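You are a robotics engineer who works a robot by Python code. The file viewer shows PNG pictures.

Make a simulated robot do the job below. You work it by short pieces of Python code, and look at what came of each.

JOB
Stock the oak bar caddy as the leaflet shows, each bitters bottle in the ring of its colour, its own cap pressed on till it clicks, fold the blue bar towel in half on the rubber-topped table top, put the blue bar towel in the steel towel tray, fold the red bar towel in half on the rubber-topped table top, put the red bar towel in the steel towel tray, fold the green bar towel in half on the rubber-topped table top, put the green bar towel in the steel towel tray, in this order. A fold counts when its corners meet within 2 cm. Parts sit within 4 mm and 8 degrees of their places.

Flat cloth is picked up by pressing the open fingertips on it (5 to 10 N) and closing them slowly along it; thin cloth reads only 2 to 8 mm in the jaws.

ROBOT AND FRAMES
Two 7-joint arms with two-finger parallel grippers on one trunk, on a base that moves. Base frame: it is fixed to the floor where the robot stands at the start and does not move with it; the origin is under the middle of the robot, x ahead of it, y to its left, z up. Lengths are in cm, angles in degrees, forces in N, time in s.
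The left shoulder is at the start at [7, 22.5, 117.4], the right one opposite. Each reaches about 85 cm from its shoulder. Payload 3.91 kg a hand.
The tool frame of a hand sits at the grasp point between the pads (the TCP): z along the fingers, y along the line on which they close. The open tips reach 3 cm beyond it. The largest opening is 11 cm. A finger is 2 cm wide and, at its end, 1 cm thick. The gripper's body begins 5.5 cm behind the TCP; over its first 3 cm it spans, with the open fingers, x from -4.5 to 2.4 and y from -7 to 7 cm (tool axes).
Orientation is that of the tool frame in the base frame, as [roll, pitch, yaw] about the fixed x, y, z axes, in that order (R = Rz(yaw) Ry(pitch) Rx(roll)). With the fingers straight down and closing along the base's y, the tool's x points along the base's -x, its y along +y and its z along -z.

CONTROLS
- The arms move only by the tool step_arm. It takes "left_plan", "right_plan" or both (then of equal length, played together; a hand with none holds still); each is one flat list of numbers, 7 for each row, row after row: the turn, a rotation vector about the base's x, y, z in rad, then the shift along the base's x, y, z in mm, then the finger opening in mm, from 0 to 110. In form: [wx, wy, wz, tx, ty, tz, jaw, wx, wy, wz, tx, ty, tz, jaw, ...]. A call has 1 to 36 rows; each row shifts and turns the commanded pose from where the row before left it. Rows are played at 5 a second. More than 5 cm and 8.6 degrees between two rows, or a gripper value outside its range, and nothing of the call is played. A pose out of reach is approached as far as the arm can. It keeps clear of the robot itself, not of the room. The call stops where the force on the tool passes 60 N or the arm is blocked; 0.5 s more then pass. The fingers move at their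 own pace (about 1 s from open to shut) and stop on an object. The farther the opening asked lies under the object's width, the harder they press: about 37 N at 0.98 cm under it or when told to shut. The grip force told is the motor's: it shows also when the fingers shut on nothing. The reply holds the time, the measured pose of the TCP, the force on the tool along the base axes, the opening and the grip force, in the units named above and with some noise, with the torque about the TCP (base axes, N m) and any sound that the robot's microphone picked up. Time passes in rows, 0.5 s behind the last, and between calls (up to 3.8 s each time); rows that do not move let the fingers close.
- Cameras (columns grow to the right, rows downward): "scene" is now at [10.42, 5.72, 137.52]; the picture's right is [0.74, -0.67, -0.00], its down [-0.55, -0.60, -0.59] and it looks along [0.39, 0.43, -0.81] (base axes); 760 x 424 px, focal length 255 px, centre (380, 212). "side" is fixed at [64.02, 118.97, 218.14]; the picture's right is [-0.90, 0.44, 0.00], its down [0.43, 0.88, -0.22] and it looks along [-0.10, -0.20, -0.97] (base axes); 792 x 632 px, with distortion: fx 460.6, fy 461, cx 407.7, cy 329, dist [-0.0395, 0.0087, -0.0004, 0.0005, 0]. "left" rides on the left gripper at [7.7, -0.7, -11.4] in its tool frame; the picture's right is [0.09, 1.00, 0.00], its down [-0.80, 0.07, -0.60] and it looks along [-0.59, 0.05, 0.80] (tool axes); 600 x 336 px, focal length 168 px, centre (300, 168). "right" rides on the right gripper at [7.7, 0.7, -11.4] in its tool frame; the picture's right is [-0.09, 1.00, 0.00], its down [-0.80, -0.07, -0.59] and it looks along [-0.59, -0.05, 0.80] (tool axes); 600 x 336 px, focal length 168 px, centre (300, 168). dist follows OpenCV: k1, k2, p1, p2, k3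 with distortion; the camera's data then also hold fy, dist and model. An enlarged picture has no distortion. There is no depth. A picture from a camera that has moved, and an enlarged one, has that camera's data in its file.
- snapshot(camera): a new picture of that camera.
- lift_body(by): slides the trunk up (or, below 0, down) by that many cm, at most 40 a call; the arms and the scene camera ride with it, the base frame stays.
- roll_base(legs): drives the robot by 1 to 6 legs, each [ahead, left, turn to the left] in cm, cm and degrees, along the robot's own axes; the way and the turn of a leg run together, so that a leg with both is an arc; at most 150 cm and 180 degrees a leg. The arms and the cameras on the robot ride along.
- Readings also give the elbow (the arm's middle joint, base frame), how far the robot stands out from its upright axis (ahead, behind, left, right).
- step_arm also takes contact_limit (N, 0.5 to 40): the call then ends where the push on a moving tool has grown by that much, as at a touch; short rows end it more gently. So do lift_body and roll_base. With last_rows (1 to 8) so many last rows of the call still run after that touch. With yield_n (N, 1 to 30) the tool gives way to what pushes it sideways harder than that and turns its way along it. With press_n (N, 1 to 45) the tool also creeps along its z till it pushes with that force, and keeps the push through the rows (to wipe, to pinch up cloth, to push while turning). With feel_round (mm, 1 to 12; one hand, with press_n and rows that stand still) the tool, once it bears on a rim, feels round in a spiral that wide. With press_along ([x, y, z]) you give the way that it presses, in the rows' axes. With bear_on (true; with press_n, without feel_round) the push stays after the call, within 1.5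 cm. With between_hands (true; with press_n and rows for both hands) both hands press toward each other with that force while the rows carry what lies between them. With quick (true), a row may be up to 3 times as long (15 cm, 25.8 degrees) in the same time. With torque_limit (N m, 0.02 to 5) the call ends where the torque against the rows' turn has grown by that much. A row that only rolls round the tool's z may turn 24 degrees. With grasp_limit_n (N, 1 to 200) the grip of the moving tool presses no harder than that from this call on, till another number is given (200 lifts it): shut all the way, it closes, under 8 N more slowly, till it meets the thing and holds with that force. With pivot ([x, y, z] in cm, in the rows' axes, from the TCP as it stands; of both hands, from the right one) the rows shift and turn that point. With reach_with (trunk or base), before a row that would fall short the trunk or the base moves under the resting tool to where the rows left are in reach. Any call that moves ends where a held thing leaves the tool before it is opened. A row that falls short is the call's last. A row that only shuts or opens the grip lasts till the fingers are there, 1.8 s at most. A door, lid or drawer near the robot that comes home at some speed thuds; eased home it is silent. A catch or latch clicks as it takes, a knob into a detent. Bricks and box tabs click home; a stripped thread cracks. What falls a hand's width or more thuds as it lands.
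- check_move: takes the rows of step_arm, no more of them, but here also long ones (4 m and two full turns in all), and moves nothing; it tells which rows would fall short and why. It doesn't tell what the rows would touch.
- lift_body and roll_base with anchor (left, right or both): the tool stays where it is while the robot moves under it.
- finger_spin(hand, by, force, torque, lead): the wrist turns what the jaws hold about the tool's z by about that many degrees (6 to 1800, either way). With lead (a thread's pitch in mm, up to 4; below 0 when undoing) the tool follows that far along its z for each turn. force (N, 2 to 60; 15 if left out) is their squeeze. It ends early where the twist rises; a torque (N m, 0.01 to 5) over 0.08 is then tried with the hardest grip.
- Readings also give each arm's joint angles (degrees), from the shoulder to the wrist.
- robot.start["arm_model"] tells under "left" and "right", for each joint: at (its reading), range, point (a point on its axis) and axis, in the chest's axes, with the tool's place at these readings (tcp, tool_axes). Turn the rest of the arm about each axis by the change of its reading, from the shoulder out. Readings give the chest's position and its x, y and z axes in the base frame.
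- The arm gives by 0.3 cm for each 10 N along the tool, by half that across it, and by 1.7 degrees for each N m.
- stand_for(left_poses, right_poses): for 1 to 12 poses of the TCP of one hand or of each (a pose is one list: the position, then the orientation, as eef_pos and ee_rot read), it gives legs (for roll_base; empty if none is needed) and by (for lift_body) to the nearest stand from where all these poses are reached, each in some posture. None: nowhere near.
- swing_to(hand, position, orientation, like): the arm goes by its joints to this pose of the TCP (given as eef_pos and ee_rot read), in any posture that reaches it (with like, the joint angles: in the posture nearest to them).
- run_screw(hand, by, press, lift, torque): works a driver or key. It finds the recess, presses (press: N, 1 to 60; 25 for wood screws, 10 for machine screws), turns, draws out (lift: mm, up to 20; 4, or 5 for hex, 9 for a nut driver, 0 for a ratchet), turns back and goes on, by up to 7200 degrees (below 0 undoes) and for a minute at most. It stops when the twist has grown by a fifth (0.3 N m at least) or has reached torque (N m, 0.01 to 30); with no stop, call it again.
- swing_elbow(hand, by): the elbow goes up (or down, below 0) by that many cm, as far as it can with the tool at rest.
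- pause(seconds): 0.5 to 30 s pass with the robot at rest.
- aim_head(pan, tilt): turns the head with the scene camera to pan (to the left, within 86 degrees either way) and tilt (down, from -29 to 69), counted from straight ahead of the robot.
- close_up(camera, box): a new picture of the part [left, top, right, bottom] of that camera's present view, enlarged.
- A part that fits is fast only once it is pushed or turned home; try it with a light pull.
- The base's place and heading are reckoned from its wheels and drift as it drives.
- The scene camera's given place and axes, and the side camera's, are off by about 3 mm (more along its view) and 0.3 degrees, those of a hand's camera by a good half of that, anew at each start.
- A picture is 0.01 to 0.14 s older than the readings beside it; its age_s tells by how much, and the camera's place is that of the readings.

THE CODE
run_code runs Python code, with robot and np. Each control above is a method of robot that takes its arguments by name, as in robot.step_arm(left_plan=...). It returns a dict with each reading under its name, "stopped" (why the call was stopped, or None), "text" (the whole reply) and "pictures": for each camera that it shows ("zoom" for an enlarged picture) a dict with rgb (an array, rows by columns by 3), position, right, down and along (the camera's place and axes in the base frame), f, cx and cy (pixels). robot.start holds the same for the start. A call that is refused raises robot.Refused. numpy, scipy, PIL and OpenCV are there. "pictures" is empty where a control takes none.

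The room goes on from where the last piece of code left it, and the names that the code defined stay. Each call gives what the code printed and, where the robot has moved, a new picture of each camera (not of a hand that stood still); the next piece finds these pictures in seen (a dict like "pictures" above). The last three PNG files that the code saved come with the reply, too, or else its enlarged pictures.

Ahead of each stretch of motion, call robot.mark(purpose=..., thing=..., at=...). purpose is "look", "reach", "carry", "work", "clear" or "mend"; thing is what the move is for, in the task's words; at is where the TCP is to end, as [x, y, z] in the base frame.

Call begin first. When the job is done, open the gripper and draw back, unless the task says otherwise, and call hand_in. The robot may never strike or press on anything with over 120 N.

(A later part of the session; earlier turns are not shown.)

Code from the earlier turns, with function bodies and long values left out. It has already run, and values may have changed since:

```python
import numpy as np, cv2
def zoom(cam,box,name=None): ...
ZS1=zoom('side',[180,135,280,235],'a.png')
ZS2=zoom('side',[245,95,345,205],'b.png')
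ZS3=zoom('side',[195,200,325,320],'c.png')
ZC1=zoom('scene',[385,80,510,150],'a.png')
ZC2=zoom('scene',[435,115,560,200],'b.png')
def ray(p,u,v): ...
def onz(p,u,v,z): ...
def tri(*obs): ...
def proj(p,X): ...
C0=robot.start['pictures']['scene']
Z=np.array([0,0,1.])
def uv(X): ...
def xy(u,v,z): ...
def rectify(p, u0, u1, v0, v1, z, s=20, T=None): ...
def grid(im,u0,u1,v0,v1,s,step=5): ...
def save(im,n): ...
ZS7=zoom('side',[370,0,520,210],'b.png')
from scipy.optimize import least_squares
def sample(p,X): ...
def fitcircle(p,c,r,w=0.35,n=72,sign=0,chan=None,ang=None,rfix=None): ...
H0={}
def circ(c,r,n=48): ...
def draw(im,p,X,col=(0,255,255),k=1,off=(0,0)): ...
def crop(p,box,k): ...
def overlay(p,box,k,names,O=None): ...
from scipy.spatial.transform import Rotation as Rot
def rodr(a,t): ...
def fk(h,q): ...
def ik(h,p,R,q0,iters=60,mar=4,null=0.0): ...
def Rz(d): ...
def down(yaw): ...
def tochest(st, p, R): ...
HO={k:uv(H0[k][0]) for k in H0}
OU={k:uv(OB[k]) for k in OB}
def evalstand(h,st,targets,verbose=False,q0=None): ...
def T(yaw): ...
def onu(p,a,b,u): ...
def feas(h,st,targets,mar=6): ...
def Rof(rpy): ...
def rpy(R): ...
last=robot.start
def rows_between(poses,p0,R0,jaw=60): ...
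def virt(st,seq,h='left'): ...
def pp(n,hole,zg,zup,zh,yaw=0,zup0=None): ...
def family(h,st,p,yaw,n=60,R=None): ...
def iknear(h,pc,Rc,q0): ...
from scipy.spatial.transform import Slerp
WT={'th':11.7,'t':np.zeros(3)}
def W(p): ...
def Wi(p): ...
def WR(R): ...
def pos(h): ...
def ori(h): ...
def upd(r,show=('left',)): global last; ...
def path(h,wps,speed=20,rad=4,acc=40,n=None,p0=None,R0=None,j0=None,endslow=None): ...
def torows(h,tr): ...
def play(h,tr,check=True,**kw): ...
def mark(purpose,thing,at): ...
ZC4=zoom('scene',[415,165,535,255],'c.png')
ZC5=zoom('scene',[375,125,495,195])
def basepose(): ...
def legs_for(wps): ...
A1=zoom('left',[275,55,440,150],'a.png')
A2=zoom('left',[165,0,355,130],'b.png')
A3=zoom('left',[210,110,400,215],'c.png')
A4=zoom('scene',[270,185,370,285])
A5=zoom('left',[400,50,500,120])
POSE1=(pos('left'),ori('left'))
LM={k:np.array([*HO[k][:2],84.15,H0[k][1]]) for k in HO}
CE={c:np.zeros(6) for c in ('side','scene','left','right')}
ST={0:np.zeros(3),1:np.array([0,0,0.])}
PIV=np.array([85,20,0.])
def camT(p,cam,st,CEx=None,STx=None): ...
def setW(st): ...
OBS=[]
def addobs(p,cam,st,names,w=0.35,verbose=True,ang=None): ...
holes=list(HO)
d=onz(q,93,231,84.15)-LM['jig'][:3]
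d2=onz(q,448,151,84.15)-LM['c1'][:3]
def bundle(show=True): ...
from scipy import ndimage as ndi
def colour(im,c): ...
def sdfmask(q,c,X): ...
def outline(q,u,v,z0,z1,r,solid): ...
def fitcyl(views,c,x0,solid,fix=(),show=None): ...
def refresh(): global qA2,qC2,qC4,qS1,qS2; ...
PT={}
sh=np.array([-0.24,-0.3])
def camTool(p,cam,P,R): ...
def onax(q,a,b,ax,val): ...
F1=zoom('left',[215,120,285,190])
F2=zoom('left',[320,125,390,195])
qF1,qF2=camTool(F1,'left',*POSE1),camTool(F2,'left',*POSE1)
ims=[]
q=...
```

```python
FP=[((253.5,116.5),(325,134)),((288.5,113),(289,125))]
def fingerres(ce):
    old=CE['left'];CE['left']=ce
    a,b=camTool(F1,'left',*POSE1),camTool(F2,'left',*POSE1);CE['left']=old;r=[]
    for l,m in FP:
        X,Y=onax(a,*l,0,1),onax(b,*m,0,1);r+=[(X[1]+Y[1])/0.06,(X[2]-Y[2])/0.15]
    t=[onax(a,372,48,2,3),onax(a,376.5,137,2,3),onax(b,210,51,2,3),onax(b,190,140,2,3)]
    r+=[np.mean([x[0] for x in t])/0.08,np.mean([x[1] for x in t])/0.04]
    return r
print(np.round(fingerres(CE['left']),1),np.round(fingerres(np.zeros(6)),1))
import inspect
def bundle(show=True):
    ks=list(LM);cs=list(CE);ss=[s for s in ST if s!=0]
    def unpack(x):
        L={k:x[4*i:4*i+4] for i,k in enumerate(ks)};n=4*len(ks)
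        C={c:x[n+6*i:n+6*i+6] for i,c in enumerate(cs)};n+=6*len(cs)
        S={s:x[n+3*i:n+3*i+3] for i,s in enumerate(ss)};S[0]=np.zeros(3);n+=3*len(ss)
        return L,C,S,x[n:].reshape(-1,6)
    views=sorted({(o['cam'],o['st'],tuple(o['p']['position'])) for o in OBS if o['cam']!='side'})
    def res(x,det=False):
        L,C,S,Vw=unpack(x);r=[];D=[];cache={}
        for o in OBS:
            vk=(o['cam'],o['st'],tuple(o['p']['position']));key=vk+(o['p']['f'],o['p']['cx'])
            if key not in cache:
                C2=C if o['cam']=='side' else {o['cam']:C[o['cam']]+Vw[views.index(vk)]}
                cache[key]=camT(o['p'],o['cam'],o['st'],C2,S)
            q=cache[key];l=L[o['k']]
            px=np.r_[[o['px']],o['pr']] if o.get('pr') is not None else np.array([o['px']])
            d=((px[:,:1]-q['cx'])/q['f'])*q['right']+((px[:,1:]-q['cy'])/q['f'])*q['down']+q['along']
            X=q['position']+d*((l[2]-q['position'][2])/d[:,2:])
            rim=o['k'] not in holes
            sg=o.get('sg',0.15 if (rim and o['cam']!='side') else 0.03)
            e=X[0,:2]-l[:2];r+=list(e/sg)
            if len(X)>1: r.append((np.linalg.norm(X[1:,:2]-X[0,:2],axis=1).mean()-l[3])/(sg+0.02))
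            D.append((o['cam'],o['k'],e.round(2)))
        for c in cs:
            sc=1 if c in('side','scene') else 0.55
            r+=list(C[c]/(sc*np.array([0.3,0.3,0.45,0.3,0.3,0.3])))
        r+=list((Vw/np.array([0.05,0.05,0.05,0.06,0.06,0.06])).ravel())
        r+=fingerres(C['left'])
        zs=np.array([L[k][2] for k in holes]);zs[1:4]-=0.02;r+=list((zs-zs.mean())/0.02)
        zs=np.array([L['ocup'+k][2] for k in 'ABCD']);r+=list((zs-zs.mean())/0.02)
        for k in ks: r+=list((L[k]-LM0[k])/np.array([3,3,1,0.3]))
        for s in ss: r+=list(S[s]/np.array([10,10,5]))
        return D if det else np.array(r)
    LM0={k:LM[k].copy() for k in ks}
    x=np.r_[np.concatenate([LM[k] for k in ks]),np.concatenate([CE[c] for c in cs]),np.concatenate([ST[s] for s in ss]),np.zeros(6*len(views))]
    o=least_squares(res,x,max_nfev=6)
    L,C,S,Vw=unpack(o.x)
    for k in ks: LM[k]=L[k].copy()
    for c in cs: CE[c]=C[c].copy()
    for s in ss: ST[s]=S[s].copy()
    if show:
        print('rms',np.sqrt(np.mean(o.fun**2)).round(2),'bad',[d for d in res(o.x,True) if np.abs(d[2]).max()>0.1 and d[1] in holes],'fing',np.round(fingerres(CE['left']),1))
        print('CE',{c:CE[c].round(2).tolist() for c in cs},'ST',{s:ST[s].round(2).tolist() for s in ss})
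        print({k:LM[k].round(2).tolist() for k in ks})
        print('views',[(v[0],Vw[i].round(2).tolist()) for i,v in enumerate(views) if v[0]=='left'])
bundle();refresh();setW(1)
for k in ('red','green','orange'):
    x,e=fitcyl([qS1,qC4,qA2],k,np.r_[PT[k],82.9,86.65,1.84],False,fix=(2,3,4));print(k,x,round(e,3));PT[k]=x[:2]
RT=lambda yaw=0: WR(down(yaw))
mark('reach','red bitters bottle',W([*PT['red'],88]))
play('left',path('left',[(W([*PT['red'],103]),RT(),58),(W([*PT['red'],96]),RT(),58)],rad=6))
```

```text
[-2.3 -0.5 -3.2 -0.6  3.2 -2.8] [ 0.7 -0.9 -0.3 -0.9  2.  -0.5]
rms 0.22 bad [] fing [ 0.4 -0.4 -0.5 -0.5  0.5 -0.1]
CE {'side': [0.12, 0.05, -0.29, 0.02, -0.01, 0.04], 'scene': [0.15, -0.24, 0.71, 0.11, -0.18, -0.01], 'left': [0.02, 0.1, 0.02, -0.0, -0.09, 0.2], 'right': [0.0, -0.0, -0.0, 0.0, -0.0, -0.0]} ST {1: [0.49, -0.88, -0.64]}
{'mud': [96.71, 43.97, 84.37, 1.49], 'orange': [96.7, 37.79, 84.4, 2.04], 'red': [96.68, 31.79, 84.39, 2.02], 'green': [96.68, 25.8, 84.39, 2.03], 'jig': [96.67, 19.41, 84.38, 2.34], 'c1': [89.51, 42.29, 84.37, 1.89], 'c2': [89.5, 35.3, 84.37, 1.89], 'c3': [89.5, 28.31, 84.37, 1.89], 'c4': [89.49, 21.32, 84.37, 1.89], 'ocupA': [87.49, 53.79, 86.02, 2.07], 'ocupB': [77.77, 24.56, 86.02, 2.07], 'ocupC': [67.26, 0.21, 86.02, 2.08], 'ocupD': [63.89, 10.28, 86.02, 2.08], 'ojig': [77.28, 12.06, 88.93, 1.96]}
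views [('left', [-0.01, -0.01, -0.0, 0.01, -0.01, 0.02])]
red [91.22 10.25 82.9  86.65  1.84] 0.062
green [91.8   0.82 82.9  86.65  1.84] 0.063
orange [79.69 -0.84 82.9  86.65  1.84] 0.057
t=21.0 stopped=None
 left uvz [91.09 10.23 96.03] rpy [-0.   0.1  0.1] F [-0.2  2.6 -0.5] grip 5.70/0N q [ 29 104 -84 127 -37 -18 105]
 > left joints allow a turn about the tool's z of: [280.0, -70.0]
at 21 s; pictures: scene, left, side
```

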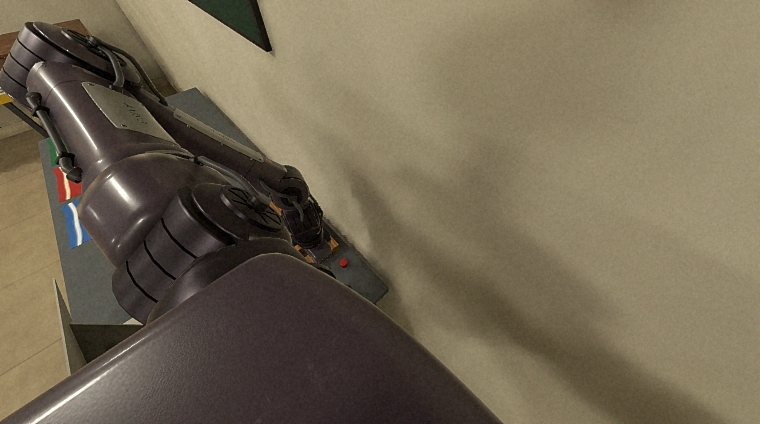

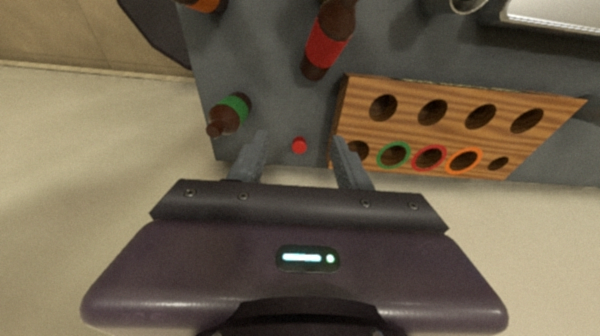

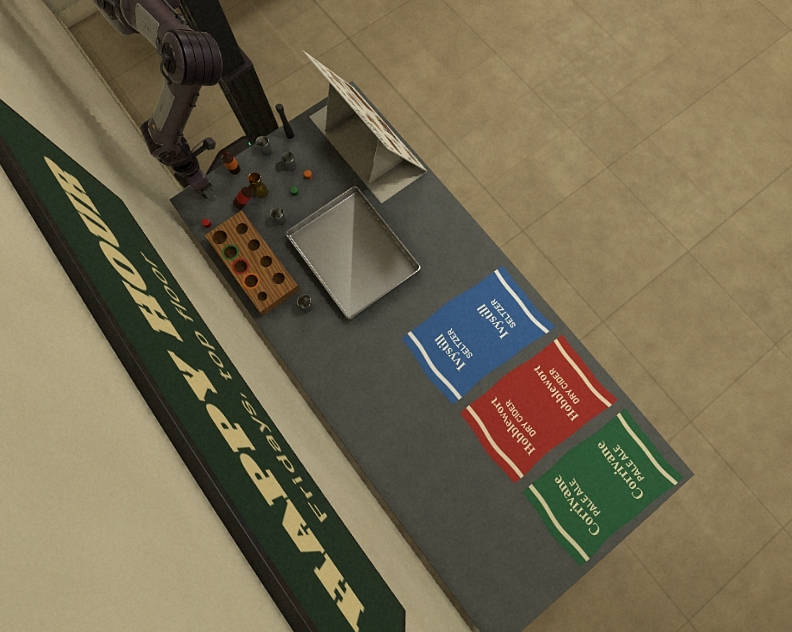

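```python
print(last['text'])
B1=zoom('side',[190,150,290,230],'a.png')
B2=zoom('left',[180,0,420,135],'b.png')
B3=zoom('side',[130,90,260,220],'c.png')
```

```text
time: 21.0
left_eef_pos: [86.55, 29.34, 96.03]
left_ee_rot: [-180.0, -0.1, -167.6]
left_wrist_force: [-0.8, 2.5, -0.5]
left_ft_torque: [-0.36, -0.1, 0.09]
left_grip_width: 5.7
left_grasp_force: 0.1
left_joint angles: [28.9, 103.6, -84.2, 126.7, -36.6, -18.1, 105.2]
left_elbow: [69.8, 37.7, 144.6]
right_eef_pos: [100.68, -56.72, 106.95]
right_ee_rot: [179.9, -0.1, -78.3]
right_wrist_force: [-0.7, -0.2, 0.2]
right_ft_torque: [0.03, 0.01, -0.04]
right_grip_width: 11.0
right_grasp_force: 0.0
right_joint angles: [40.5, 130.8, -84.7, 134.5, -44.5, -0.4, 5.2]
right_elbow: [80.9, -60.7, 153.8]
left joints allow a turn about the tool's z of: [280.0, -70.0]
trunk travel left (down, up): [-89.5, 4.5]
robot x, y, heading: [75.65, -14.05, 11.9]
stands out: [26.0, 26.0, 58.0, 57.0]
chest position: [76.08, -14.23, 139.94]
chest axes: [[0.9788, 0.2051, -0.0011], [-0.2051, 0.9788, -0.0001], [0.001, 0.0003, 1.0]]
head pan, tilt: [47.6, 53.9]
at 22 s; pictures: a.png, b.png, c.png
```

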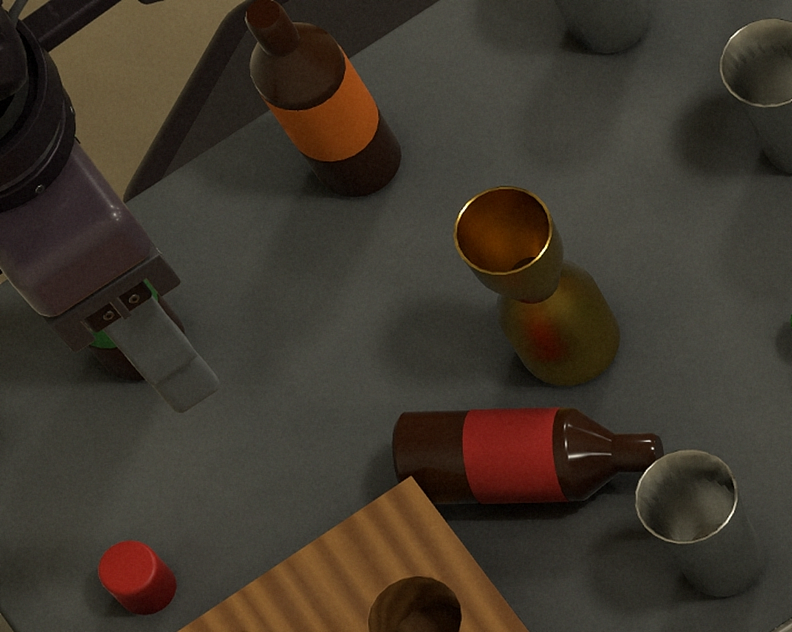

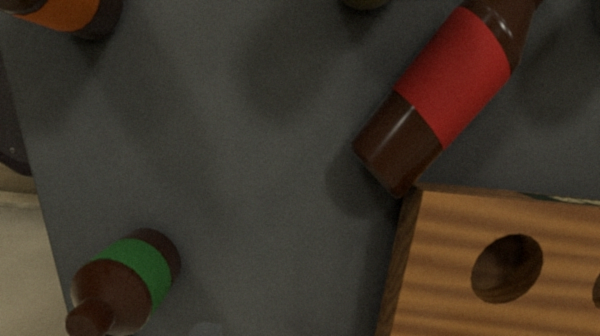

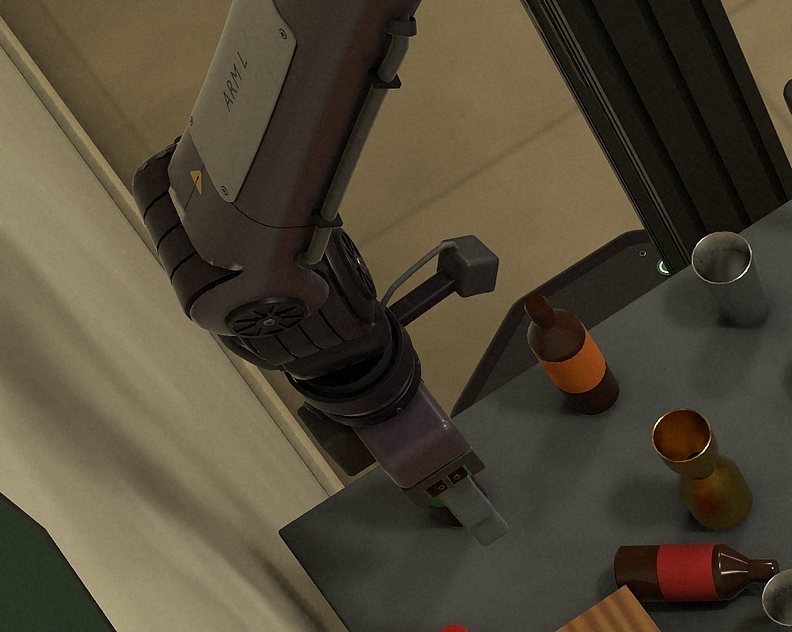

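```python
B1=zoom('side',[190,150,290,230]);B2=zoom('left',[270,0,420,100],'b.png');B4=zoom('left',[345,65,600,190]);B5=zoom('left',[190,80,330,165],'c.png')
POSE2=(pos('left'),ori('left'))
addobs(B4,'left',1,holes,w=0.4)
qB1=camT(B1,'side',0)
for k in ('ojig','ocupB'): print(k,fitcircle(qB1,LM[k][:3],LM[k][3],sign=-1,w=0.25)[0]-LM[k][:3])
bundle();refresh();setW(1)
qB1=camT(B1,'side',0);qB2=camT(B2,'left',1);qB5=camT(B5,'left',1)
ZT=80.1
def rev(base,a,prof,n=24):
    a=np.array(a,float);e1=np.cross(a,[0.3,0.5,0.81]);e1/=np.linalg.norm(e1);e2=np.cross(a,e1);t=np.linspace(0,2*np.pi,n)
    return [np.array(base)+s*a+r*(np.cos(t)[:,None]*e1+np.sin(t)[:,None]*e2) for s,r in prof]
BOT=[(0,1.8),(2.85,1.85),(6.6,1.85),(7.2,1.85),(8.7,0.75),(10.4,0.72)]
b0=onz(qB1,402,457,ZT+1.85);b1=onz(qB1,657,452,ZT+1.85);a=(b1-b0)/np.linalg.norm(b1-b0);print(b0,b1,a,np.linalg.norm(b1-b0))
def ov(q,curves,box=None,k=1):
    box=box or [0,0,q['rgb'].shape[1],q['rgb'].shape[0]];im=crop(q,box,k)
    im=np.clip(im*1.4,0,255).astype(np.uint8)
    for c in curves: draw(im,q,c,k=k,off=box[:2])
    return im
save(ov(qB1,rev(b0,a,BOT),[340,340,792,600],2),'a.png');save(ov(qB2,rev(b0,a,BOT),None,2),'b.png')
x,e=fitcyl([qB5],'green',np.r_[PT['green'],82.9,86.65,1.84],False,fix=(2,3,4));print('green',x,e)
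x,e=fitcyl([qB5,qB1],'red',np.r_[PT['capR'],80.1,82.15,1.19],True,fix=(2,4));print('capR',x,e)
save(ov(qB5,rev([*x[:2],ZT],Z,[(0,1.19),(x[3]-ZT,1.19)])+rev([*PT['green'],ZT],Z,BOT),None,2),'c.png')
```

```text
left mud -0.03 -0.00 r-0.03 e0.020 | orange -0.02 0.02 r-0.03 e0.019 | red -0.02 0.01 r-0.02 e0.024 | green -0.00 0.01 r-0.01 e0.019 | c1 -0.03 0.01 r-0.02 e0.020 | c2 -0.01 0.01 r-0.02 e0.017 | c3 -0.02 0.02 r-0.01 e0.011 | c4 -0.00 0.02 r-0.02 e0.011
ojig [-0.03 -0.04  0.  ]
ocupB [ 0.01 -0.01  0.  ]
rms 0.22 bad [] fing [ 0.4 -0.4 -0.5 -0.5  0.5 -0.1]
CE {'side': [0.13, 0.04, -0.29, 0.03, -0.0, 0.03], 'scene': [0.14, -0.27, 0.7, 0.1, -0.19, -0.02], 'left': [0.01, 0.1, -0.01, -0.02, -0.07, 0.22], 'right': [0.0, -0.0, 0.0, -0.0, -0.0, -0.0]} ST {1: [0.48, -0.87, -0.64]}
{'mud': [96.68, 43.99, 84.42, 1.48], 'orange': [96.67, 37.81, 84.45, 2.04], 'red': [96.65, 31.82, 84.43, 2.02], 'green': [96.65, 25.83, 84.44, 2.02], 'jig': [96.65, 19.44, 84.43, 2.34], 'c1': [89.48, 42.31, 84.42, 1.88], 'c2': [89.48, 35.32, 84.42, 1.88], 'c3': [89.48, 28.34, 84.42, 1.89], 'c4': [89.47, 21.35, 84.42, 1.89], 'ocupA': [87.46, 53.8, 86.08, 2.07], 'ocupB': [77.75, 24.59, 86.07, 2.07], 'ocupC': [67.24, 0.25, 86.07, 2.08], 'ocupD': [63.87, 10.31, 86.07, 2.08], 'ojig': [77.26, 12.09, 88.98, 1.97]}
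views [('left', [-0.0, -0.01, -0.0, 0.01, -0.01, 0.01]), ('left', [-0.0, 0.0, -0.0, -0.01, -0.0, 0.01])]
[85.9  13.34 81.95] [77.31 19.71 81.95] [-0.8  0.6  0. ] 10.694508658623743
green [91.79  0.88 82.9  86.65  1.84] 0.03819296689845962
capR [97.68 10.64 80.1  82.17  1.18] 0.03639203615456764
at 22 s; pictures: a.png, b.png, c.png
```

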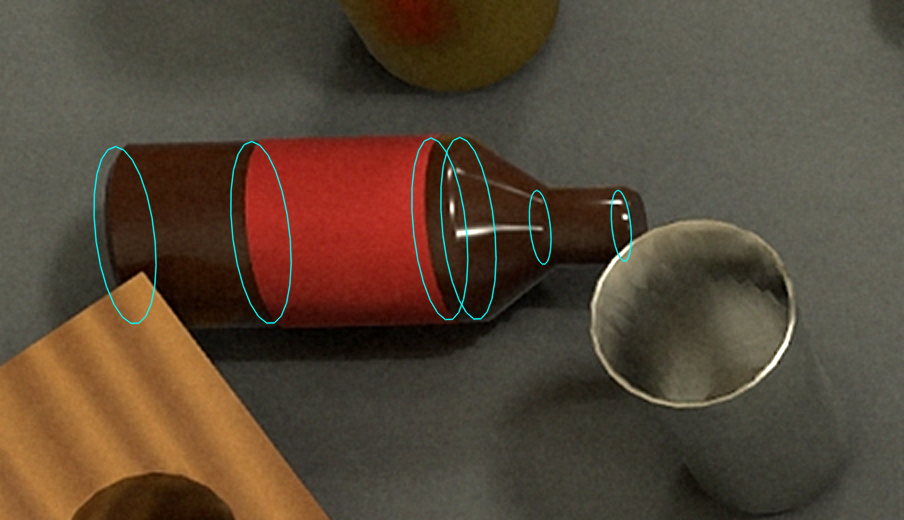

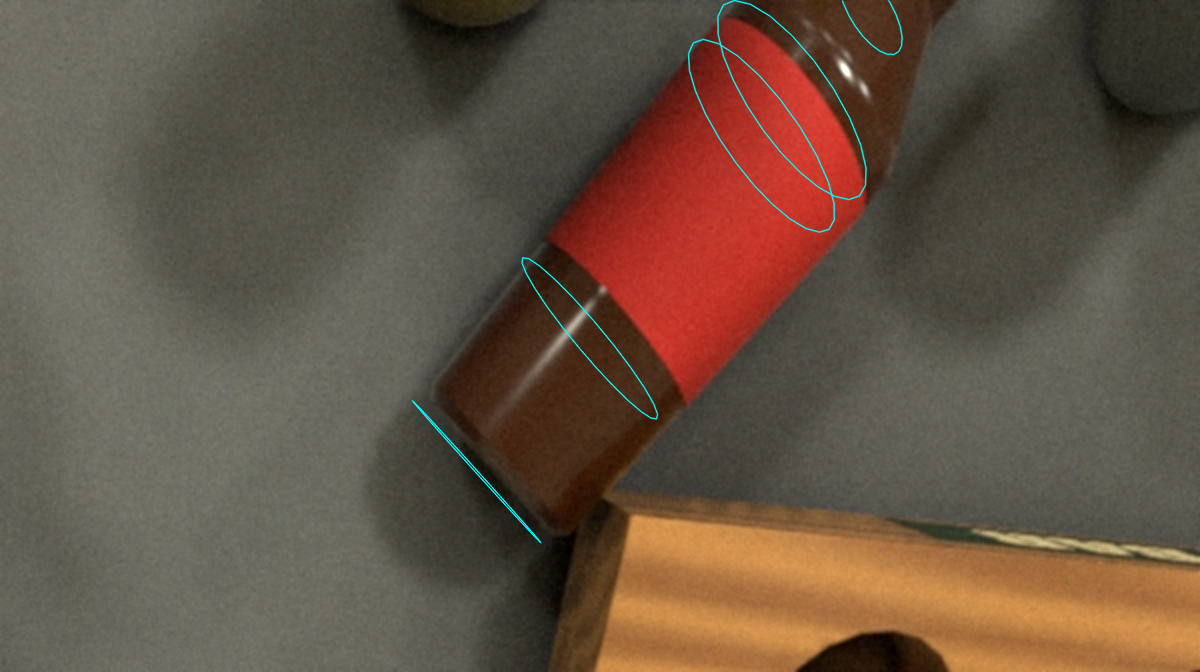

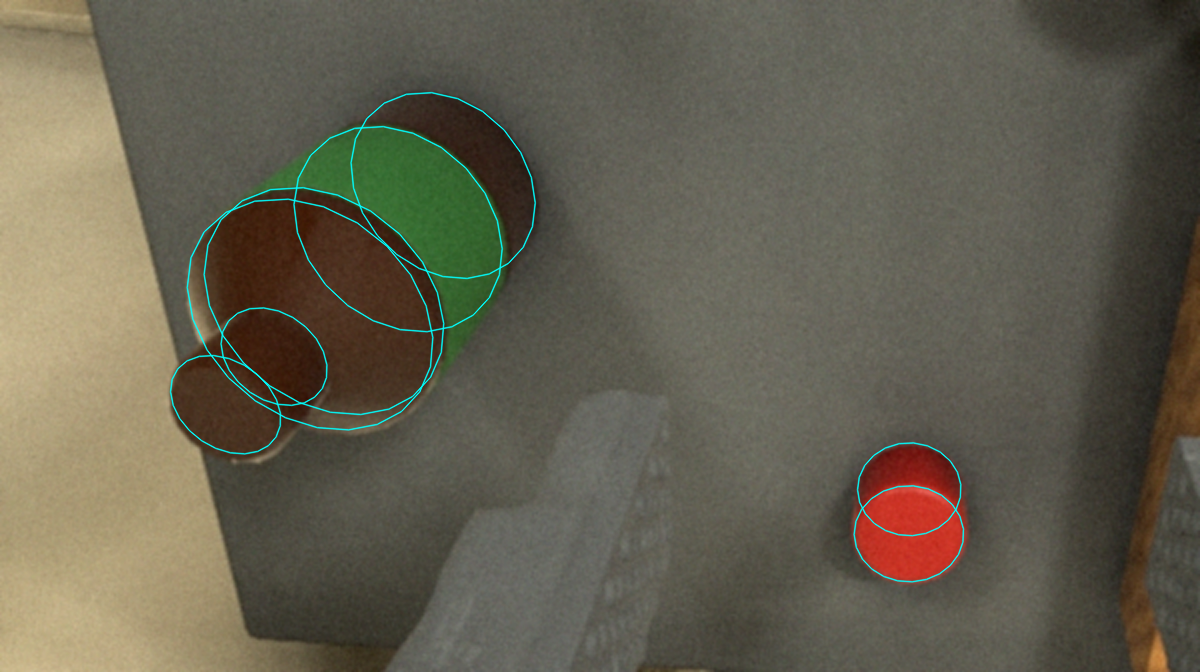

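```python
qL=camTool(seen['left'],'left',*POSE2)
print('rail',[onax(qL,a,b,2,-5.5).round(2).tolist() for a,b in [(181,180),(418,193)]],[onax(qL,a,b,0,2.2).round(2).tolist() for a,b in [(181,180),(418,193),(150,214),(448,229),(150,222),(82,300),(508,315)]])
G1=zoom('side',[150,120,230,210]);G2=zoom('scene',[270,160,350,280])
def box(x0,x1,y0,y1,z0,z1):
    return [np.array([[x0,y0,z],[x1,y0,z],[x1,y1,z],[x0,y1,z],[x0,y0,z]]) for z in (z0,z1)]+[np.array([[x,y,z0],[x,y,z1]]) for x in (x0,x1) for y in (y0,y1)]
def intable(cur,P,R): return [np.array([Wi(P+R@x) for x in c]) for c in cur]
body=box(-2.2,2.2,-6,6,-5.5,-7.5)+box(-2.4,2.4,-7,7,-7.5,-11.5)+box(-6.5,-2.4,-2.2,2.2,-8,-12)+box(-1,1,2.85,3.95,3,0.6)
save(ov(camT(G1,'side',0),intable(body,*POSE2)),'a.png')
P0,R0_=np.array(robot.start['left_eef_pos']),Rof(robot.start['left_ee_rot'])
cur=[np.array([P0+R0_@x for x in c]) for c in body]
save(ov(ZS7,cur,[60,250,300,540],3),'b.png')
save(np.clip(crop(C0,[280,0,400,130],6)*1.5,0,255).astype(np.uint8),'c.png')
```

```text
rail [[2.1, -5.75, -5.5], [2.22, 5.65, -5.5]] [[2.2, -5.65, -5.61], [2.2, 5.67, -5.48], [2.2, -5.7, -7.52], [2.2, 5.74, -7.49], [2.2, -5.47, -7.85], [2.2, -5.52, -10.07], [2.2, 5.48, -10.15]]
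at 22 s; pictures: a.png, b.png, c.png
```

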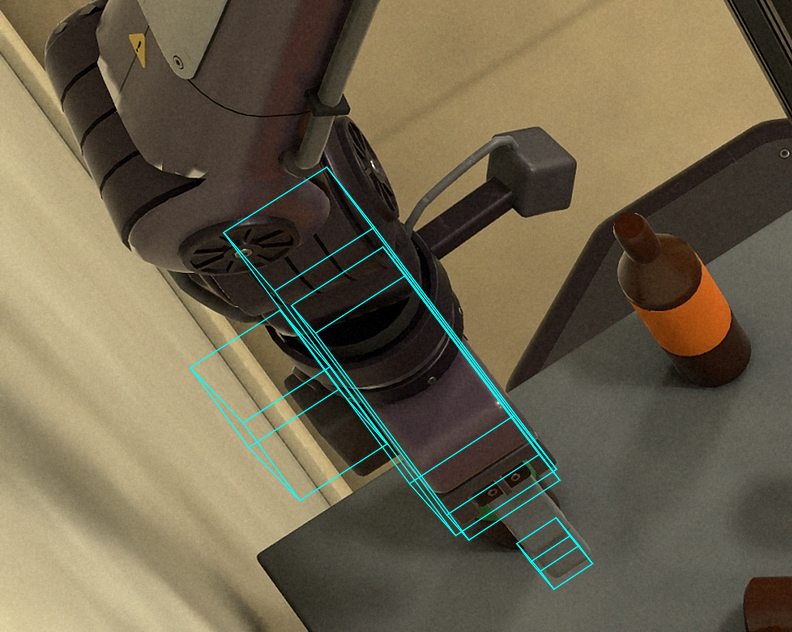

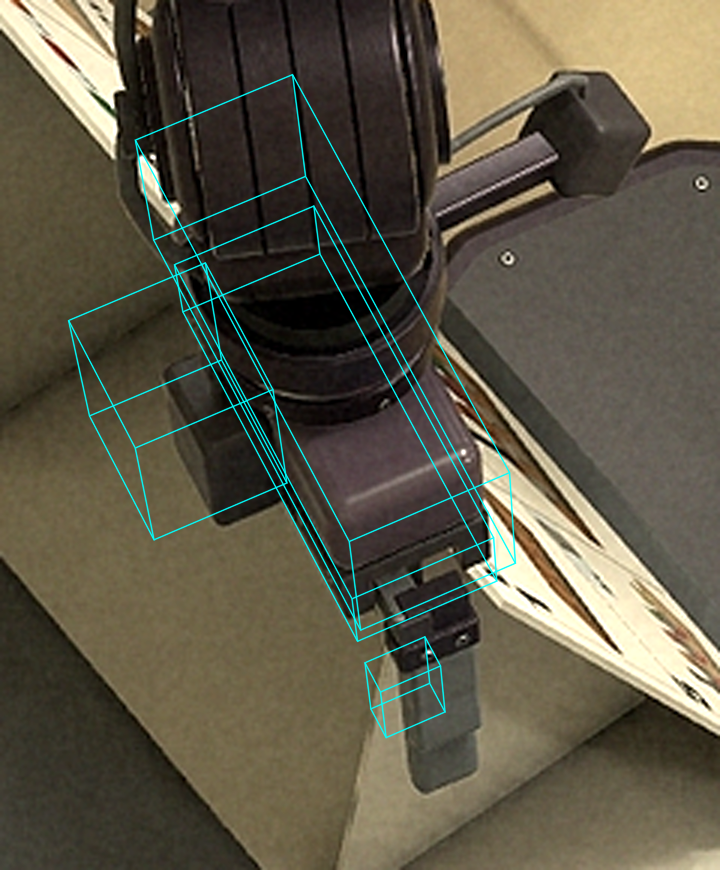

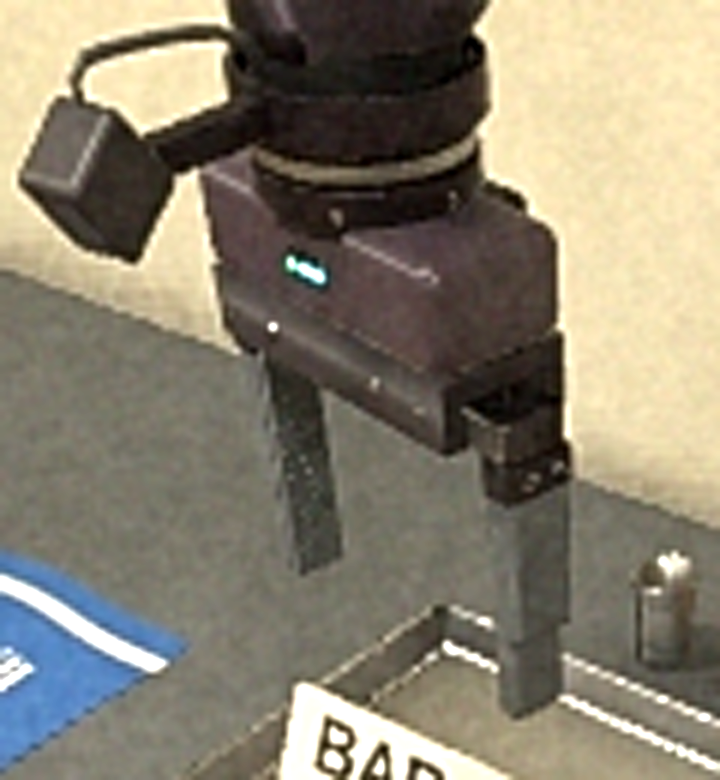

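```python
def outlineG(q,b,a,s0,s1,r,solid=False):
    d=q['position']-b;d=d-(d@a)*a;D=np.linalg.norm(d);e1=d/D;e2=np.cross(a,e1);ha=np.arccos(min(r/D,0.99))
    c=lambda t,s:b+np.outer(s+0*t,a)+r*(np.outer(np.cos(t),e1)+np.outer(np.sin(t),e2))
    af=np.linspace(-ha,ha,16);ss=np.linspace(s0,s1,12)
    return np.r_[c(af,s0),c(af,s1),c(-ha+0*ss,ss),c(ha+0*ss,ss)]
def fitlabel(views,c,par,x0,prior=None,r=1.86):
    Sd=[]
    b,a=par(x0)
    for q in views:
        d=q['position']-b;d=d-(d@a)*a;d/=np.linalg.norm(d)
        Sd.append(sdfmask(q,c,np.array([b+s*a+r*d for s in np.linspace(3.3,6,7)])))
    def res(x):
        b,a=par(x);rr=[]
        for q,s in zip(views,Sd):
            X=outlineG(q,b,a,2.8,6.55,r);px=proj(q,X);sc=((X-q['position'])@q['along'])/q['f']
            ok=(px[:,1]>2)&(px[:,0]>2)&(px[:,1]<s.shape[0]-3)&(px[:,0]<s.shape[1]-3)
            rr+=list(ndi.map_coordinates(s,[px[:,1],px[:,0]],order=1,mode='nearest')*sc*ok)
        if prior is not None: rr+=list((x-x0)*prior)
        return np.array(rr)
    o=least_squares(res,x0,loss='soft_l1',f_scale=0.04);return o.x,np.median(np.abs(o.fun))
par=lambda x:(x[:3],np.array([np.cos(x[3]),np.sin(x[3]),0]))
xb,e=fitlabel([qB1,qB2],'red',par,np.array([85.6,13.55,82,np.arctan2(.6,-.8)]));print(xb,np.degrees(xb[3]),e)
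for q in (qB1,qB2): print(fitlabel([q],'red',par,xb,prior=np.array([0,0,30,0]))[0]-xb)
ZT=80.2;ZCAD=84.42
def boxpts(x0,x1,y0,y1,z0,z1,h=0.4):
    g=[np.linspace(a,b,max(2,int(abs(b-a)/h)+1)) for a,b in ((x0,x1),(y0,y1),(z0,z1))]
    I=np.stack(np.meshgrid(*[np.arange(len(x)) for x in g],indexing='ij'),-1).reshape(-1,3)
    m=((I==0)|(I==np.array([len(x)-1 for x in g]))).any(1);I=I[m]
    return np.stack([g[i][I[:,i]] for i in range(3)],1)
GB=np.r_[boxpts(-2.2,2.2,-5.75,5.75,-5.5,-11),boxpts(-4.5,-2.2,-2.3,2.3,-7.8,-11.8),boxpts(6.3,10.6,-2.3,0.9,-10.2,-14.8),boxpts(-3.5,3.5,-3.5,3.5,-11,-15,0.8),boxpts(-4.2,4.2,-4.2,4.2,-15,-30,1.2)]
def grip_pts(jaw):
    w=jaw/20;F=np.r_[boxpts(-1,1,w,w+1.1,0.6,3,0.3),boxpts(-1.1,1.1,w,w+1.7,-5.5,0.6,0.3)]
    return np.r_[GB,F,F*[1,-1,1]]
PROF={'bottle':[(0,1.85),(7.2,1.85),(8.7,0.78),(10.45,0.78)],'capped':[(0,1.85),(7.2,1.85),(8.0,1.2),(10.8,1.2)],'cup':[(0,1.68),(5.85,2.1)],'jig':[(0,2.2),(2.6,2.1),(4.8,1.0),(6.8,1.9),(8.8,2.0)],'mud':[(0,1.35),(4.5,1.35),(6,1.0),(12,0.95),(13,1.25),(14.7,1.25)],'cap':[(0,1.2),(2.1,1.2)]}
SC={'green':('bottle',np.r_[91.79,0.88,ZT]),'orange':('bottle',np.r_[79.67,-0.8,ZT]),'jig':('jig',np.r_[LM['ojig'][:2],ZT]),'mud':('mud',np.r_[57.4,-0.05,ZT]),
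    'capR':('cap',np.r_[97.68,10.64,ZT]),'capG':('cap',np.r_[68.4,18.95,ZT]),'capO':('cap',np.r_[61.45,16.85,ZT]),**{k:('cup',np.r_[LM['o'+k][:2],ZT]) for k in ('cupA','cupB','cupC','cupD')}}
def dbox(X,lo,hi):
    d=np.maximum(np.array(lo)-X,X-np.array(hi));return np.linalg.norm(np.maximum(d,0),axis=1)+np.minimum(d.max(1),0)
def clear(X,skip=()):
    out={'table':dbox(X,[28.3,-5.4,76],[103.2,165,ZT]).min(),'caddy':dbox(X,[86.1,15.8,70],[100.1,47.8,ZCAD]).min(),'wall':105-X[:,0].max(),'leaflet':dbox(X,[40,-2.5,80],[44.3,40.3,106.8]).min(),'tray':dbox(X,[51.5,30.5,70],[80.2,66,82.8]).min()}
    for k,(t,b) in SC.items():
        pr=np.array(PROF[t]);z=X[:,2]-b[2];r=np.linalg.norm(X[:,:2]-b[:2],axis=1)
        dr=r-np.interp(z,pr[:,0],pr[:,1]);dz=z-pr[-1,0]
        out[k]=(np.hypot(np.maximum(dr,0),np.maximum(dz,0))+np.minimum(np.maximum(dr,dz),0)).min()
    return sorted([(round(float(v),2),k) for k,v in out.items() if k not in skip])
def leanpose(b,a,s,al,d):
    al=np.radians(al);h=np.cos(al)*Z+np.sin(al)*a;x=np.cos(al)*a-np.sin(al)*Z;z=-h
    return b+s*a+(3-d)*h,np.array([x,np.cross(z,x),z]).T
b,a=par(xb);G=grip_pts(45)
for s in (4.5,5.5,6.2):
    for al in (15,25,32,40):
        for d in (0.7,1.1):
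            P,R=leanpose(b,a,s,al,d);print(s,al,d,clear(P+G@R.T)[:3])
```

```text
[85.64 13.71 82.26  2.5 ] 143.5040236493816 0.02307475901553863
[-0.04 -0.05 -0.   -0.01]
[ 0.   -0.01 -0.   -0.  ]
4.5 15 0.7 [(0.34, 'jig'), (1.12, 'table'), (1.17, 'caddy')]
4.5 15 1.1 [(0.08, 'jig'), (0.74, 'table'), (1.08, 'caddy')]
4.5 25 0.7 [(0.37, 'jig'), (1.0, 'table'), (1.12, 'caddy')]
4.5 25 1.1 [(0.05, 'jig'), (0.64, 'table'), (0.99, 'caddy')]
4.5 32 0.7 [(0.41, 'jig'), (0.94, 'table'), (1.11, 'caddy')]
4.5 32 1.1 [(0.07, 'jig'), (0.6, 'table'), (0.94, 'caddy')]
4.5 40 0.7 [(0.35, 'jig'), (0.77, 'cupB'), (0.88, 'table')]
4.5 40 1.1 [(0.2, 'jig'), (0.46, 'cupB'), (0.57, 'table')]
5.5 15 0.7 [(0.37, 'jig'), (1.12, 'table'), (1.97, 'caddy')]
5.5 15 1.1 [(0.36, 'jig'), (0.74, 'table'), (1.89, 'caddy')]
5.5 25 0.7 [(0.55, 'jig'), (1.0, 'table'), (1.93, 'caddy')]
5.5 25 1.1 [(0.39, 'jig'), (0.64, 'table'), (1.79, 'caddy')]
5.5 32 0.7 [(0.77, 'jig'), (0.94, 'table'), (1.31, 'cupB')]
5.5 32 1.1 [(0.53, 'jig'), (0.6, 'table'), (1.32, 'cupB')]
5.5 40 0.7 [(0.46, 'cupB'), (0.75, 'jig'), (0.88, 'table')]
5.5 40 1.1 [(0.46, 'cupB'), (0.49, 'jig'), (0.57, 'table')]
6.2 15 0.7 [(0.5, 'jig'), (1.12, 'table'), (2.28, 'cupB')]
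6.2 15 1.1 [(0.5, 'jig'), (0.74, 'table'), (2.28, 'cupB')]
6.2 25 0.7 [(0.79, 'jig'), (1.0, 'table'), (1.39, 'cupB')]
6.2 25 1.1 [(0.64, 'table'), (0.66, 'jig'), (1.39, 'cupB')]
6.2 32 0.7 [(0.72, 'cupB'), (0.79, 'jig'), (0.94, 'table')]
6.2 32 1.1 [(0.6, 'table'), (0.72, 'cupB'), (0.75, 'jig')]
6.2 40 0.7 [(0.04, 'cupB'), (0.79, 'jig'), (0.88, 'table')]
6.2 40 1.1 [(0.0, 'cupB'), (0.57, 'table'), (0.77, 'jig')]
at 22 s; pictures: none, as the robot has not moved
```

```python
ZT=80.35
for k in SC: SC[k][1][2]=ZT
PROF['jig']=[(0,2.2),(2.6,2.1),(4.8,1.0),(6.7,1.9),(8.65,2.0)];PROF['cup']=[(0,1.68),(5.75,2.1)]
def Tpose(p,R): return Wi(p),Rz(-WT['th'])@R
def Wp(P,R,j=None): return (W(P),WR(R),j)
def objpts(t,h=0.5):
    pr=np.array(PROF[t]);zs=np.linspace(0,pr[-1,0],int(pr[-1,0]/h)+1);an=np.linspace(0,2*np.pi,20,endpoint=False)
    return np.array([[np.interp(z,pr[:,0],pr[:,1])*np.cos(t),np.interp(z,pr[:,0],pr[:,1])*np.sin(t),z] for z in zs for t in an])
def sweep(tr,held=None,skip=(),n=4,h='left',p0=None,R0=None,hskip=()):
    best={};pp_,RR=(pos(h),ori(h)) if p0 is None else (p0,R0)
    for i,(p,R,j) in enumerate(tr):
        sl=Slerp([0,1],Rot.from_matrix([RR,R]))
        for t in (0.5,1):
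            P,Rt=Tpose(pp_+(p-pp_)*t,sl(t).as_matrix())
            cl=clear(P+grip_pts(max(j,0))@Rt.T,skip)
            if held is not None: cl+=[(d,'held-'+k) for d,k in clear(P+held@Rt.T,tuple(skip)+tuple(hskip))]
            for d,k in cl:
                if k not in best or d<best[k][0]: best[k]=(d,k,i)
        pp_,RR=p,R
    return sorted(best.values())[:n]
Pg,Rg=leanpose(b,a,6.0,28,0.9);hh=-Rg[:,2]
print(Pg,clear(Pg+grip_pts(45)@Rg.T)[:3])
pre=Pg+7*hh+[0,0,2.5]
tr1=path('left',[Wp(pre+[2,-1.5,3],Rg,46),Wp(pre,Rg,46)],speed=14);print(len(tr1),sweep(tr1))
tr2=path('left',[Wp(Pg+2.5*hh,Rg,46),Wp(Pg,Rg,46)],speed=6,p0=W(pre),R0=WR(Rg),j0=46);print(len(tr2),sweep(tr2,p0=W(pre),R0=WR(Rg)))
# bottle in the tool frame
Bb,Ba=Rg.T@(b-Pg),Rg.T@a
def frame(a_):
    e1=np.cross(a_,[0.3,0.5,0.81]);e1/=np.linalg.norm(e1);return np.array([e1,np.cross(a_,e1),a_]).T
held=Bb+objpts('bottle')@frame(Ba).T
def upright(gdeg,base):
    g=Rz(gdeg)@np.array([1.,0,0]);M=np.array([Z,g,np.cross(Z,g)]).T@np.array([a,Z,np.cross(a,Z)]);R=M@Rg
    return np.array(base)-R@Bb,R
for gd in (180,205,225):
    Ph,Rh=upright(gd,[*LM['red'][:2],ZCAD+1.5]);Pi,_=upright(gd,[*LM['red'][:2],81.4])
    up=Pg+[0,0,11]+1.5*hh
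    tr3=path('left',[Wp(Pg+[0,0,5]+1.2*hh,Rg),Wp(up,Rg),Wp(Ph+[-2,-3,5],Rh),Wp(Ph,Rh)],speed=16,p0=W(Pg),R0=WR(Rg),j0=37)
    print(gd,len(tr3),sweep(tr3,held,p0=W(Pg),R0=WR(Rg),n=7),clear(Pi+grip_pts(46)@Rh.T)[:3])
    seq=[tr1[-1],tr2[-1]]+tr3[::2]+[tr3[-1],Wp(Pi,Rh,37)]
    print(robot.check_move(left_plan=torows('left',seq))['text'])
```

```text
[80.02 17.86 84.11] [(0.65, 'table'), (0.72, 'jig'), (1.27, 'cupB')]
10 [(2.3, 'jig', 9), (3.72, 'cupB', 9), (5.26, 'green', 0), (7.87, 'caddy', 9)]
9 [(0.65, 'table', 8), (0.67, 'jig', 8), (1.26, 'cupB', 7), (2.21, 'caddy', 8)]
180 29 [(0.2, 'held-caddy', 1), (0.45, 'held-table', 0), (0.77, 'jig', 2), (1.02, 'table', 0), (1.44, 'cupB', 0), (1.83, 'held-cupB', 2), (2.34, 'held-jig', 0)] [(1.67, 'caddy'), (5.74, 'table'), (5.8, 'cupB')]
every row is in reach
205 26 [(0.19, 'held-caddy', 1), (0.47, 'held-table', 0), (0.77, 'jig', 2), (1.04, 'table', 0), (1.45, 'cupB', 0), (1.83, 'held-cupB', 1), (2.34, 'held-jig', 0)] [(1.67, 'caddy'), (5.34, 'cupB'), (5.74, 'table')]
every row is in reach
225 25 [(0.2, 'held-caddy', 1), (0.45, 'held-table', 0), (0.77, 'jig', 2), (1.02, 'table', 0), (1.44, 'cupB', 0), (1.83, 'held-cupB', 2), (2.34, 'held-jig', 0)] [(1.67, 'caddy'), (5.05, 'wall'), (5.74, 'table')]
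every row is in reach
at 22 s; pictures: scene, side
```

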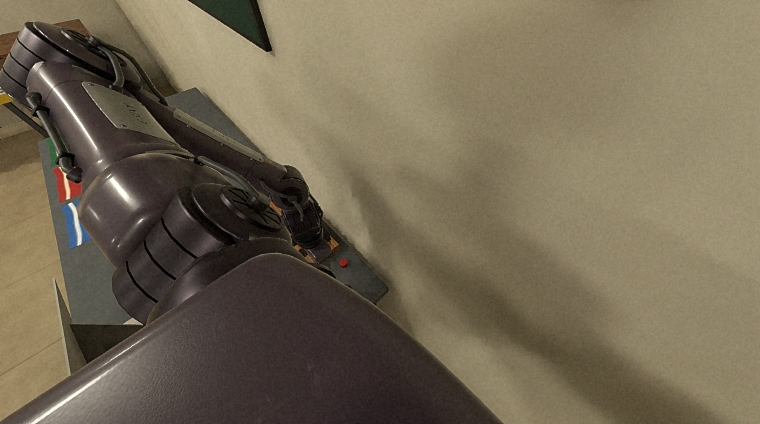

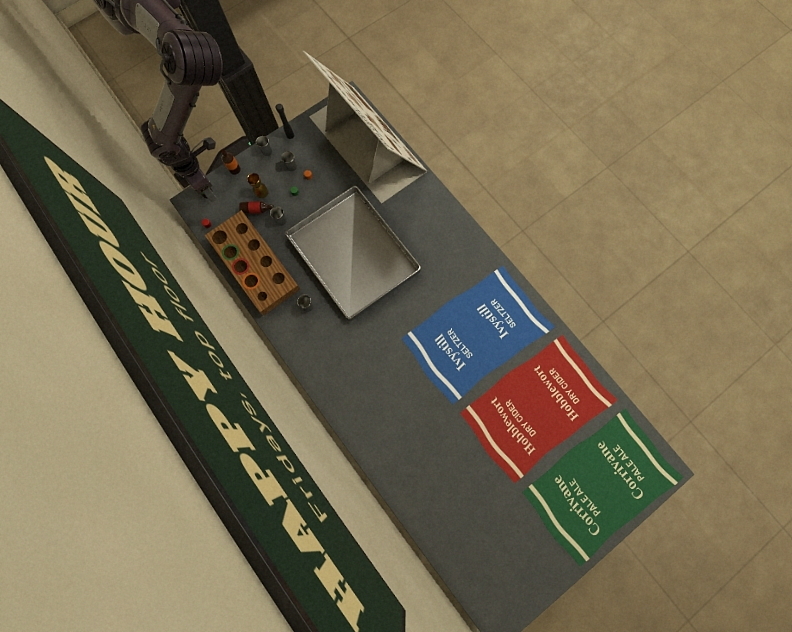

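```python
mark('mend','red bitters bottle',W(Pg))
play('left',tr1)
D1=zoom('left',[200,20,420,170])
qD1=camT(D1,'left',1)
x2,e=fitlabel([qD1],'red',par,xb,prior=np.array([0,0,30,0]));print(x2-xb,e)
save(ov(qD1,rev(b,a,BOT)+[circ(LM['ojig'][:3],2),circ(LM['ocupB'][:3],2.08)],None,2),'a.png')
```

```text
t=24.0 stopped=None
 left uvz [77.29 19.87 92.84] rpy [ -0.2 -28.4 -36.4] F [ 0.6 -1.1 -0.1] grip 4.51/0N q [  21  102 -129   98   39   22   52]
 > left joints allow a turn about the tool's z of: [230.0, -170.0]
[-0.15  0.44 -0.    0.02] 0.02870599185766809
at 24 s; pictures: scene, left, side, a.png
```

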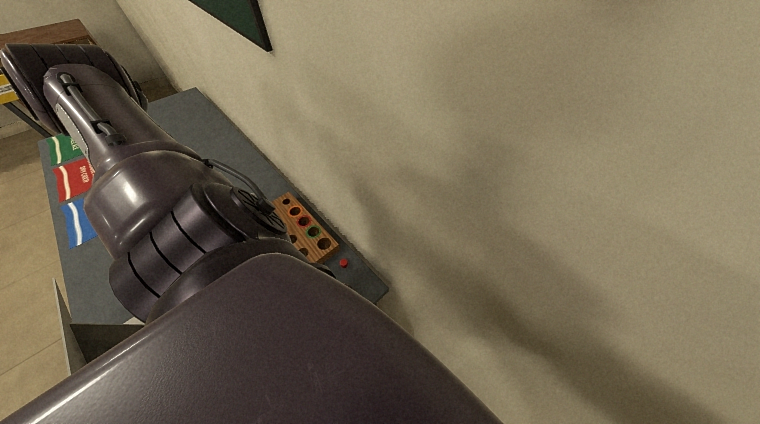

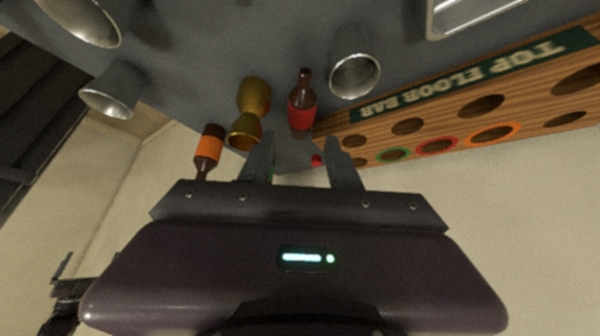

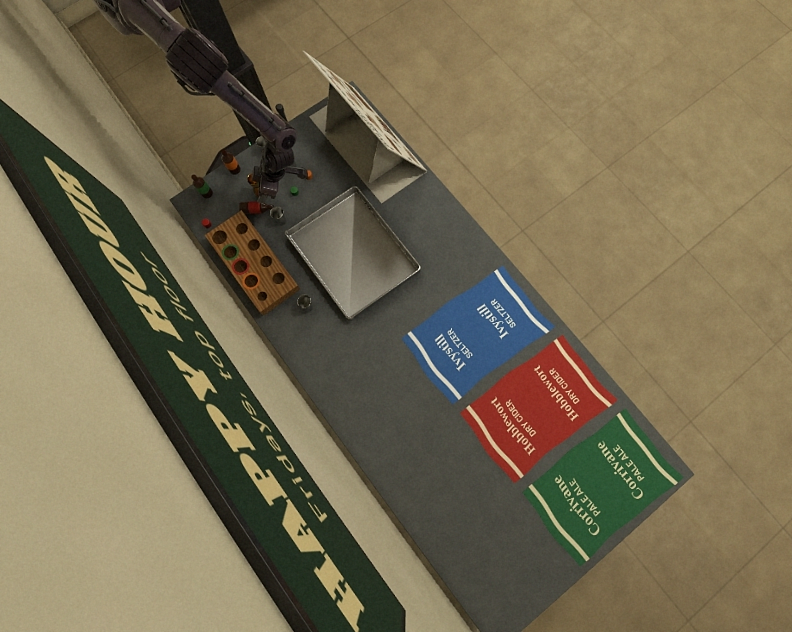

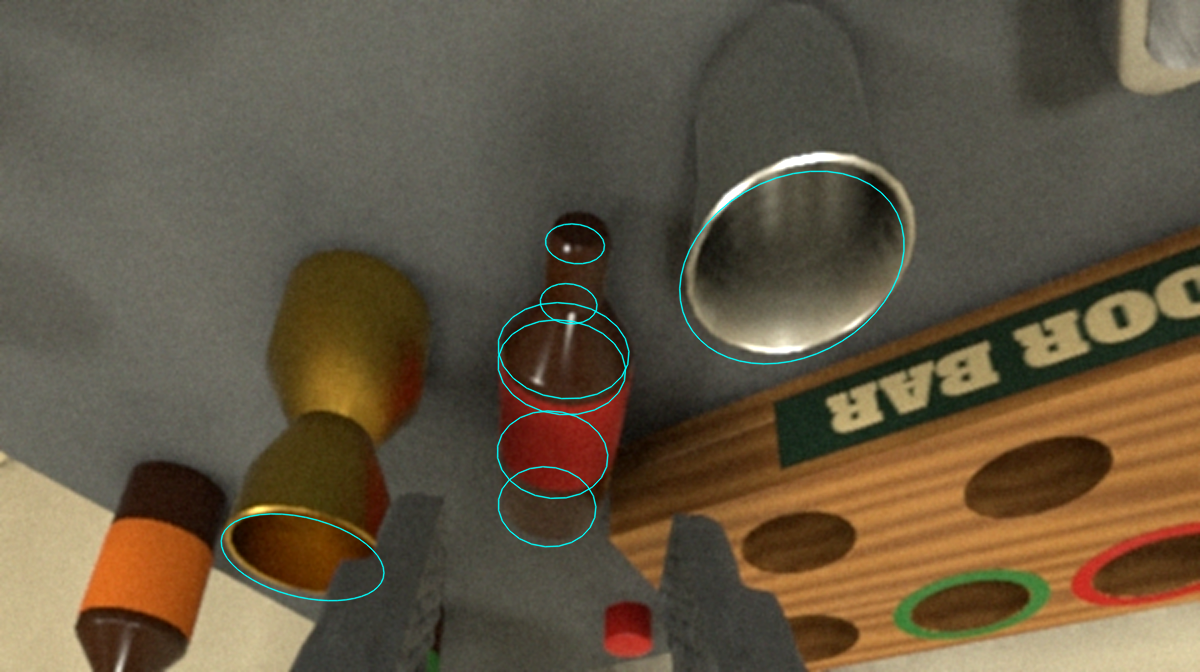

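```python
D2=zoom('left',[335,70,560,175]);D1=zoom('left',[215,40,395,165])
addobs(D2,'left',1,['c4','c3','c2','green','red','orange'],w=0.5)
bundle();refresh();setW(1)
qD1=camT(D1,'left',1);qB1=camT(B1,'side',0);qB2=camT(B2,'left',1)
xb,e=fitlabel([qB1,qB2,qD1],'red',par,xb);print(xb,np.degrees(xb[3]),e)
for q in (qB1,qB2,qD1): print(fitlabel([q],'red',par,xb,prior=np.array([0,0,30,0]))[0]-xb)
b,a=par(xb)
save(ov(qD1,rev(b,a,BOT)+[circ(LM['ojig'][:3],2),circ(LM['ocupB'][:3],2.08)],None,2),'a.png')
qD2=camT(D2,'left',1);save(ov(qD2,[circ(LM[k][:3],LM[k][3]) for k in holes],None,2),'b.png')
```

```text
left c4 -0.27 0.29 r-0.04 e0.011 | c3 -0.28 0.23 r-0.03 e0.013 | c2 -0.28 0.16 r-0.03 e0.015 | green 0.03 0.08 r0.28 e0.099 | red -0.38 0.21 r-0.05 e0.033 | orange -0.36 0.14 r-0.04 e0.025
rms 0.25 bad [] fing [ 0.4 -0.3 -0.5 -0.4  0.1  0.1]
CE {'side': [0.09, 0.1, -0.31, -0.04, -0.04, 0.05], 'scene': [0.21, -0.25, 0.85, 0.1, -0.16, 0.01], 'left': [0.02, 0.09, 0.24, -0.05, -0.09, 0.27], 'right': [-0.0, -0.0, 0.0, -0.0, -0.0, -0.0]} ST {1: [0.53, -0.98, -0.62]}
{'mud': [96.91, 43.97, 84.18, 1.48], 'orange': [96.9, 37.79, 84.21, 2.04], 'red': [96.88, 31.78, 84.19, 2.02], 'green': [96.88, 25.78, 84.2, 2.03], 'jig': [96.87, 19.38, 84.18, 2.34], 'c1': [89.7, 42.29, 84.18, 1.89], 'c2': [89.7, 35.29, 84.18, 1.89], 'c3': [89.69, 28.3, 84.18, 1.89], 'c4': [89.68, 21.3, 84.18, 1.89], 'ocupA': [87.68, 53.81, 85.84, 2.07], 'ocupB': [77.95, 24.56, 85.84, 2.08], 'ocupC': [67.42, 0.2, 85.84, 2.08], 'ocupD': [64.05, 10.28, 85.84, 2.08], 'ojig': [77.45, 12.04, 88.75, 1.97]}
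views [('left', [-0.03, 0.02, 0.02, -0.02, -0.03, 0.01]), ('left', [0.02, -0.01, -0.01, 0.01, 0.01, 0.01]), ('left', [0.01, -0.0, 0.0, 0.0, 0.0, 0.01])]
[85.86 13.68 81.97  2.51] 143.66113356486903 0.030921745869140167
[-0.06 -0.08 -0.   -0.01]
[-0.03 -0.05 -0.   -0.01]
[ 0.02  0.09 -0.    0.01]
at 24 s; pictures: a.png, b.png
```

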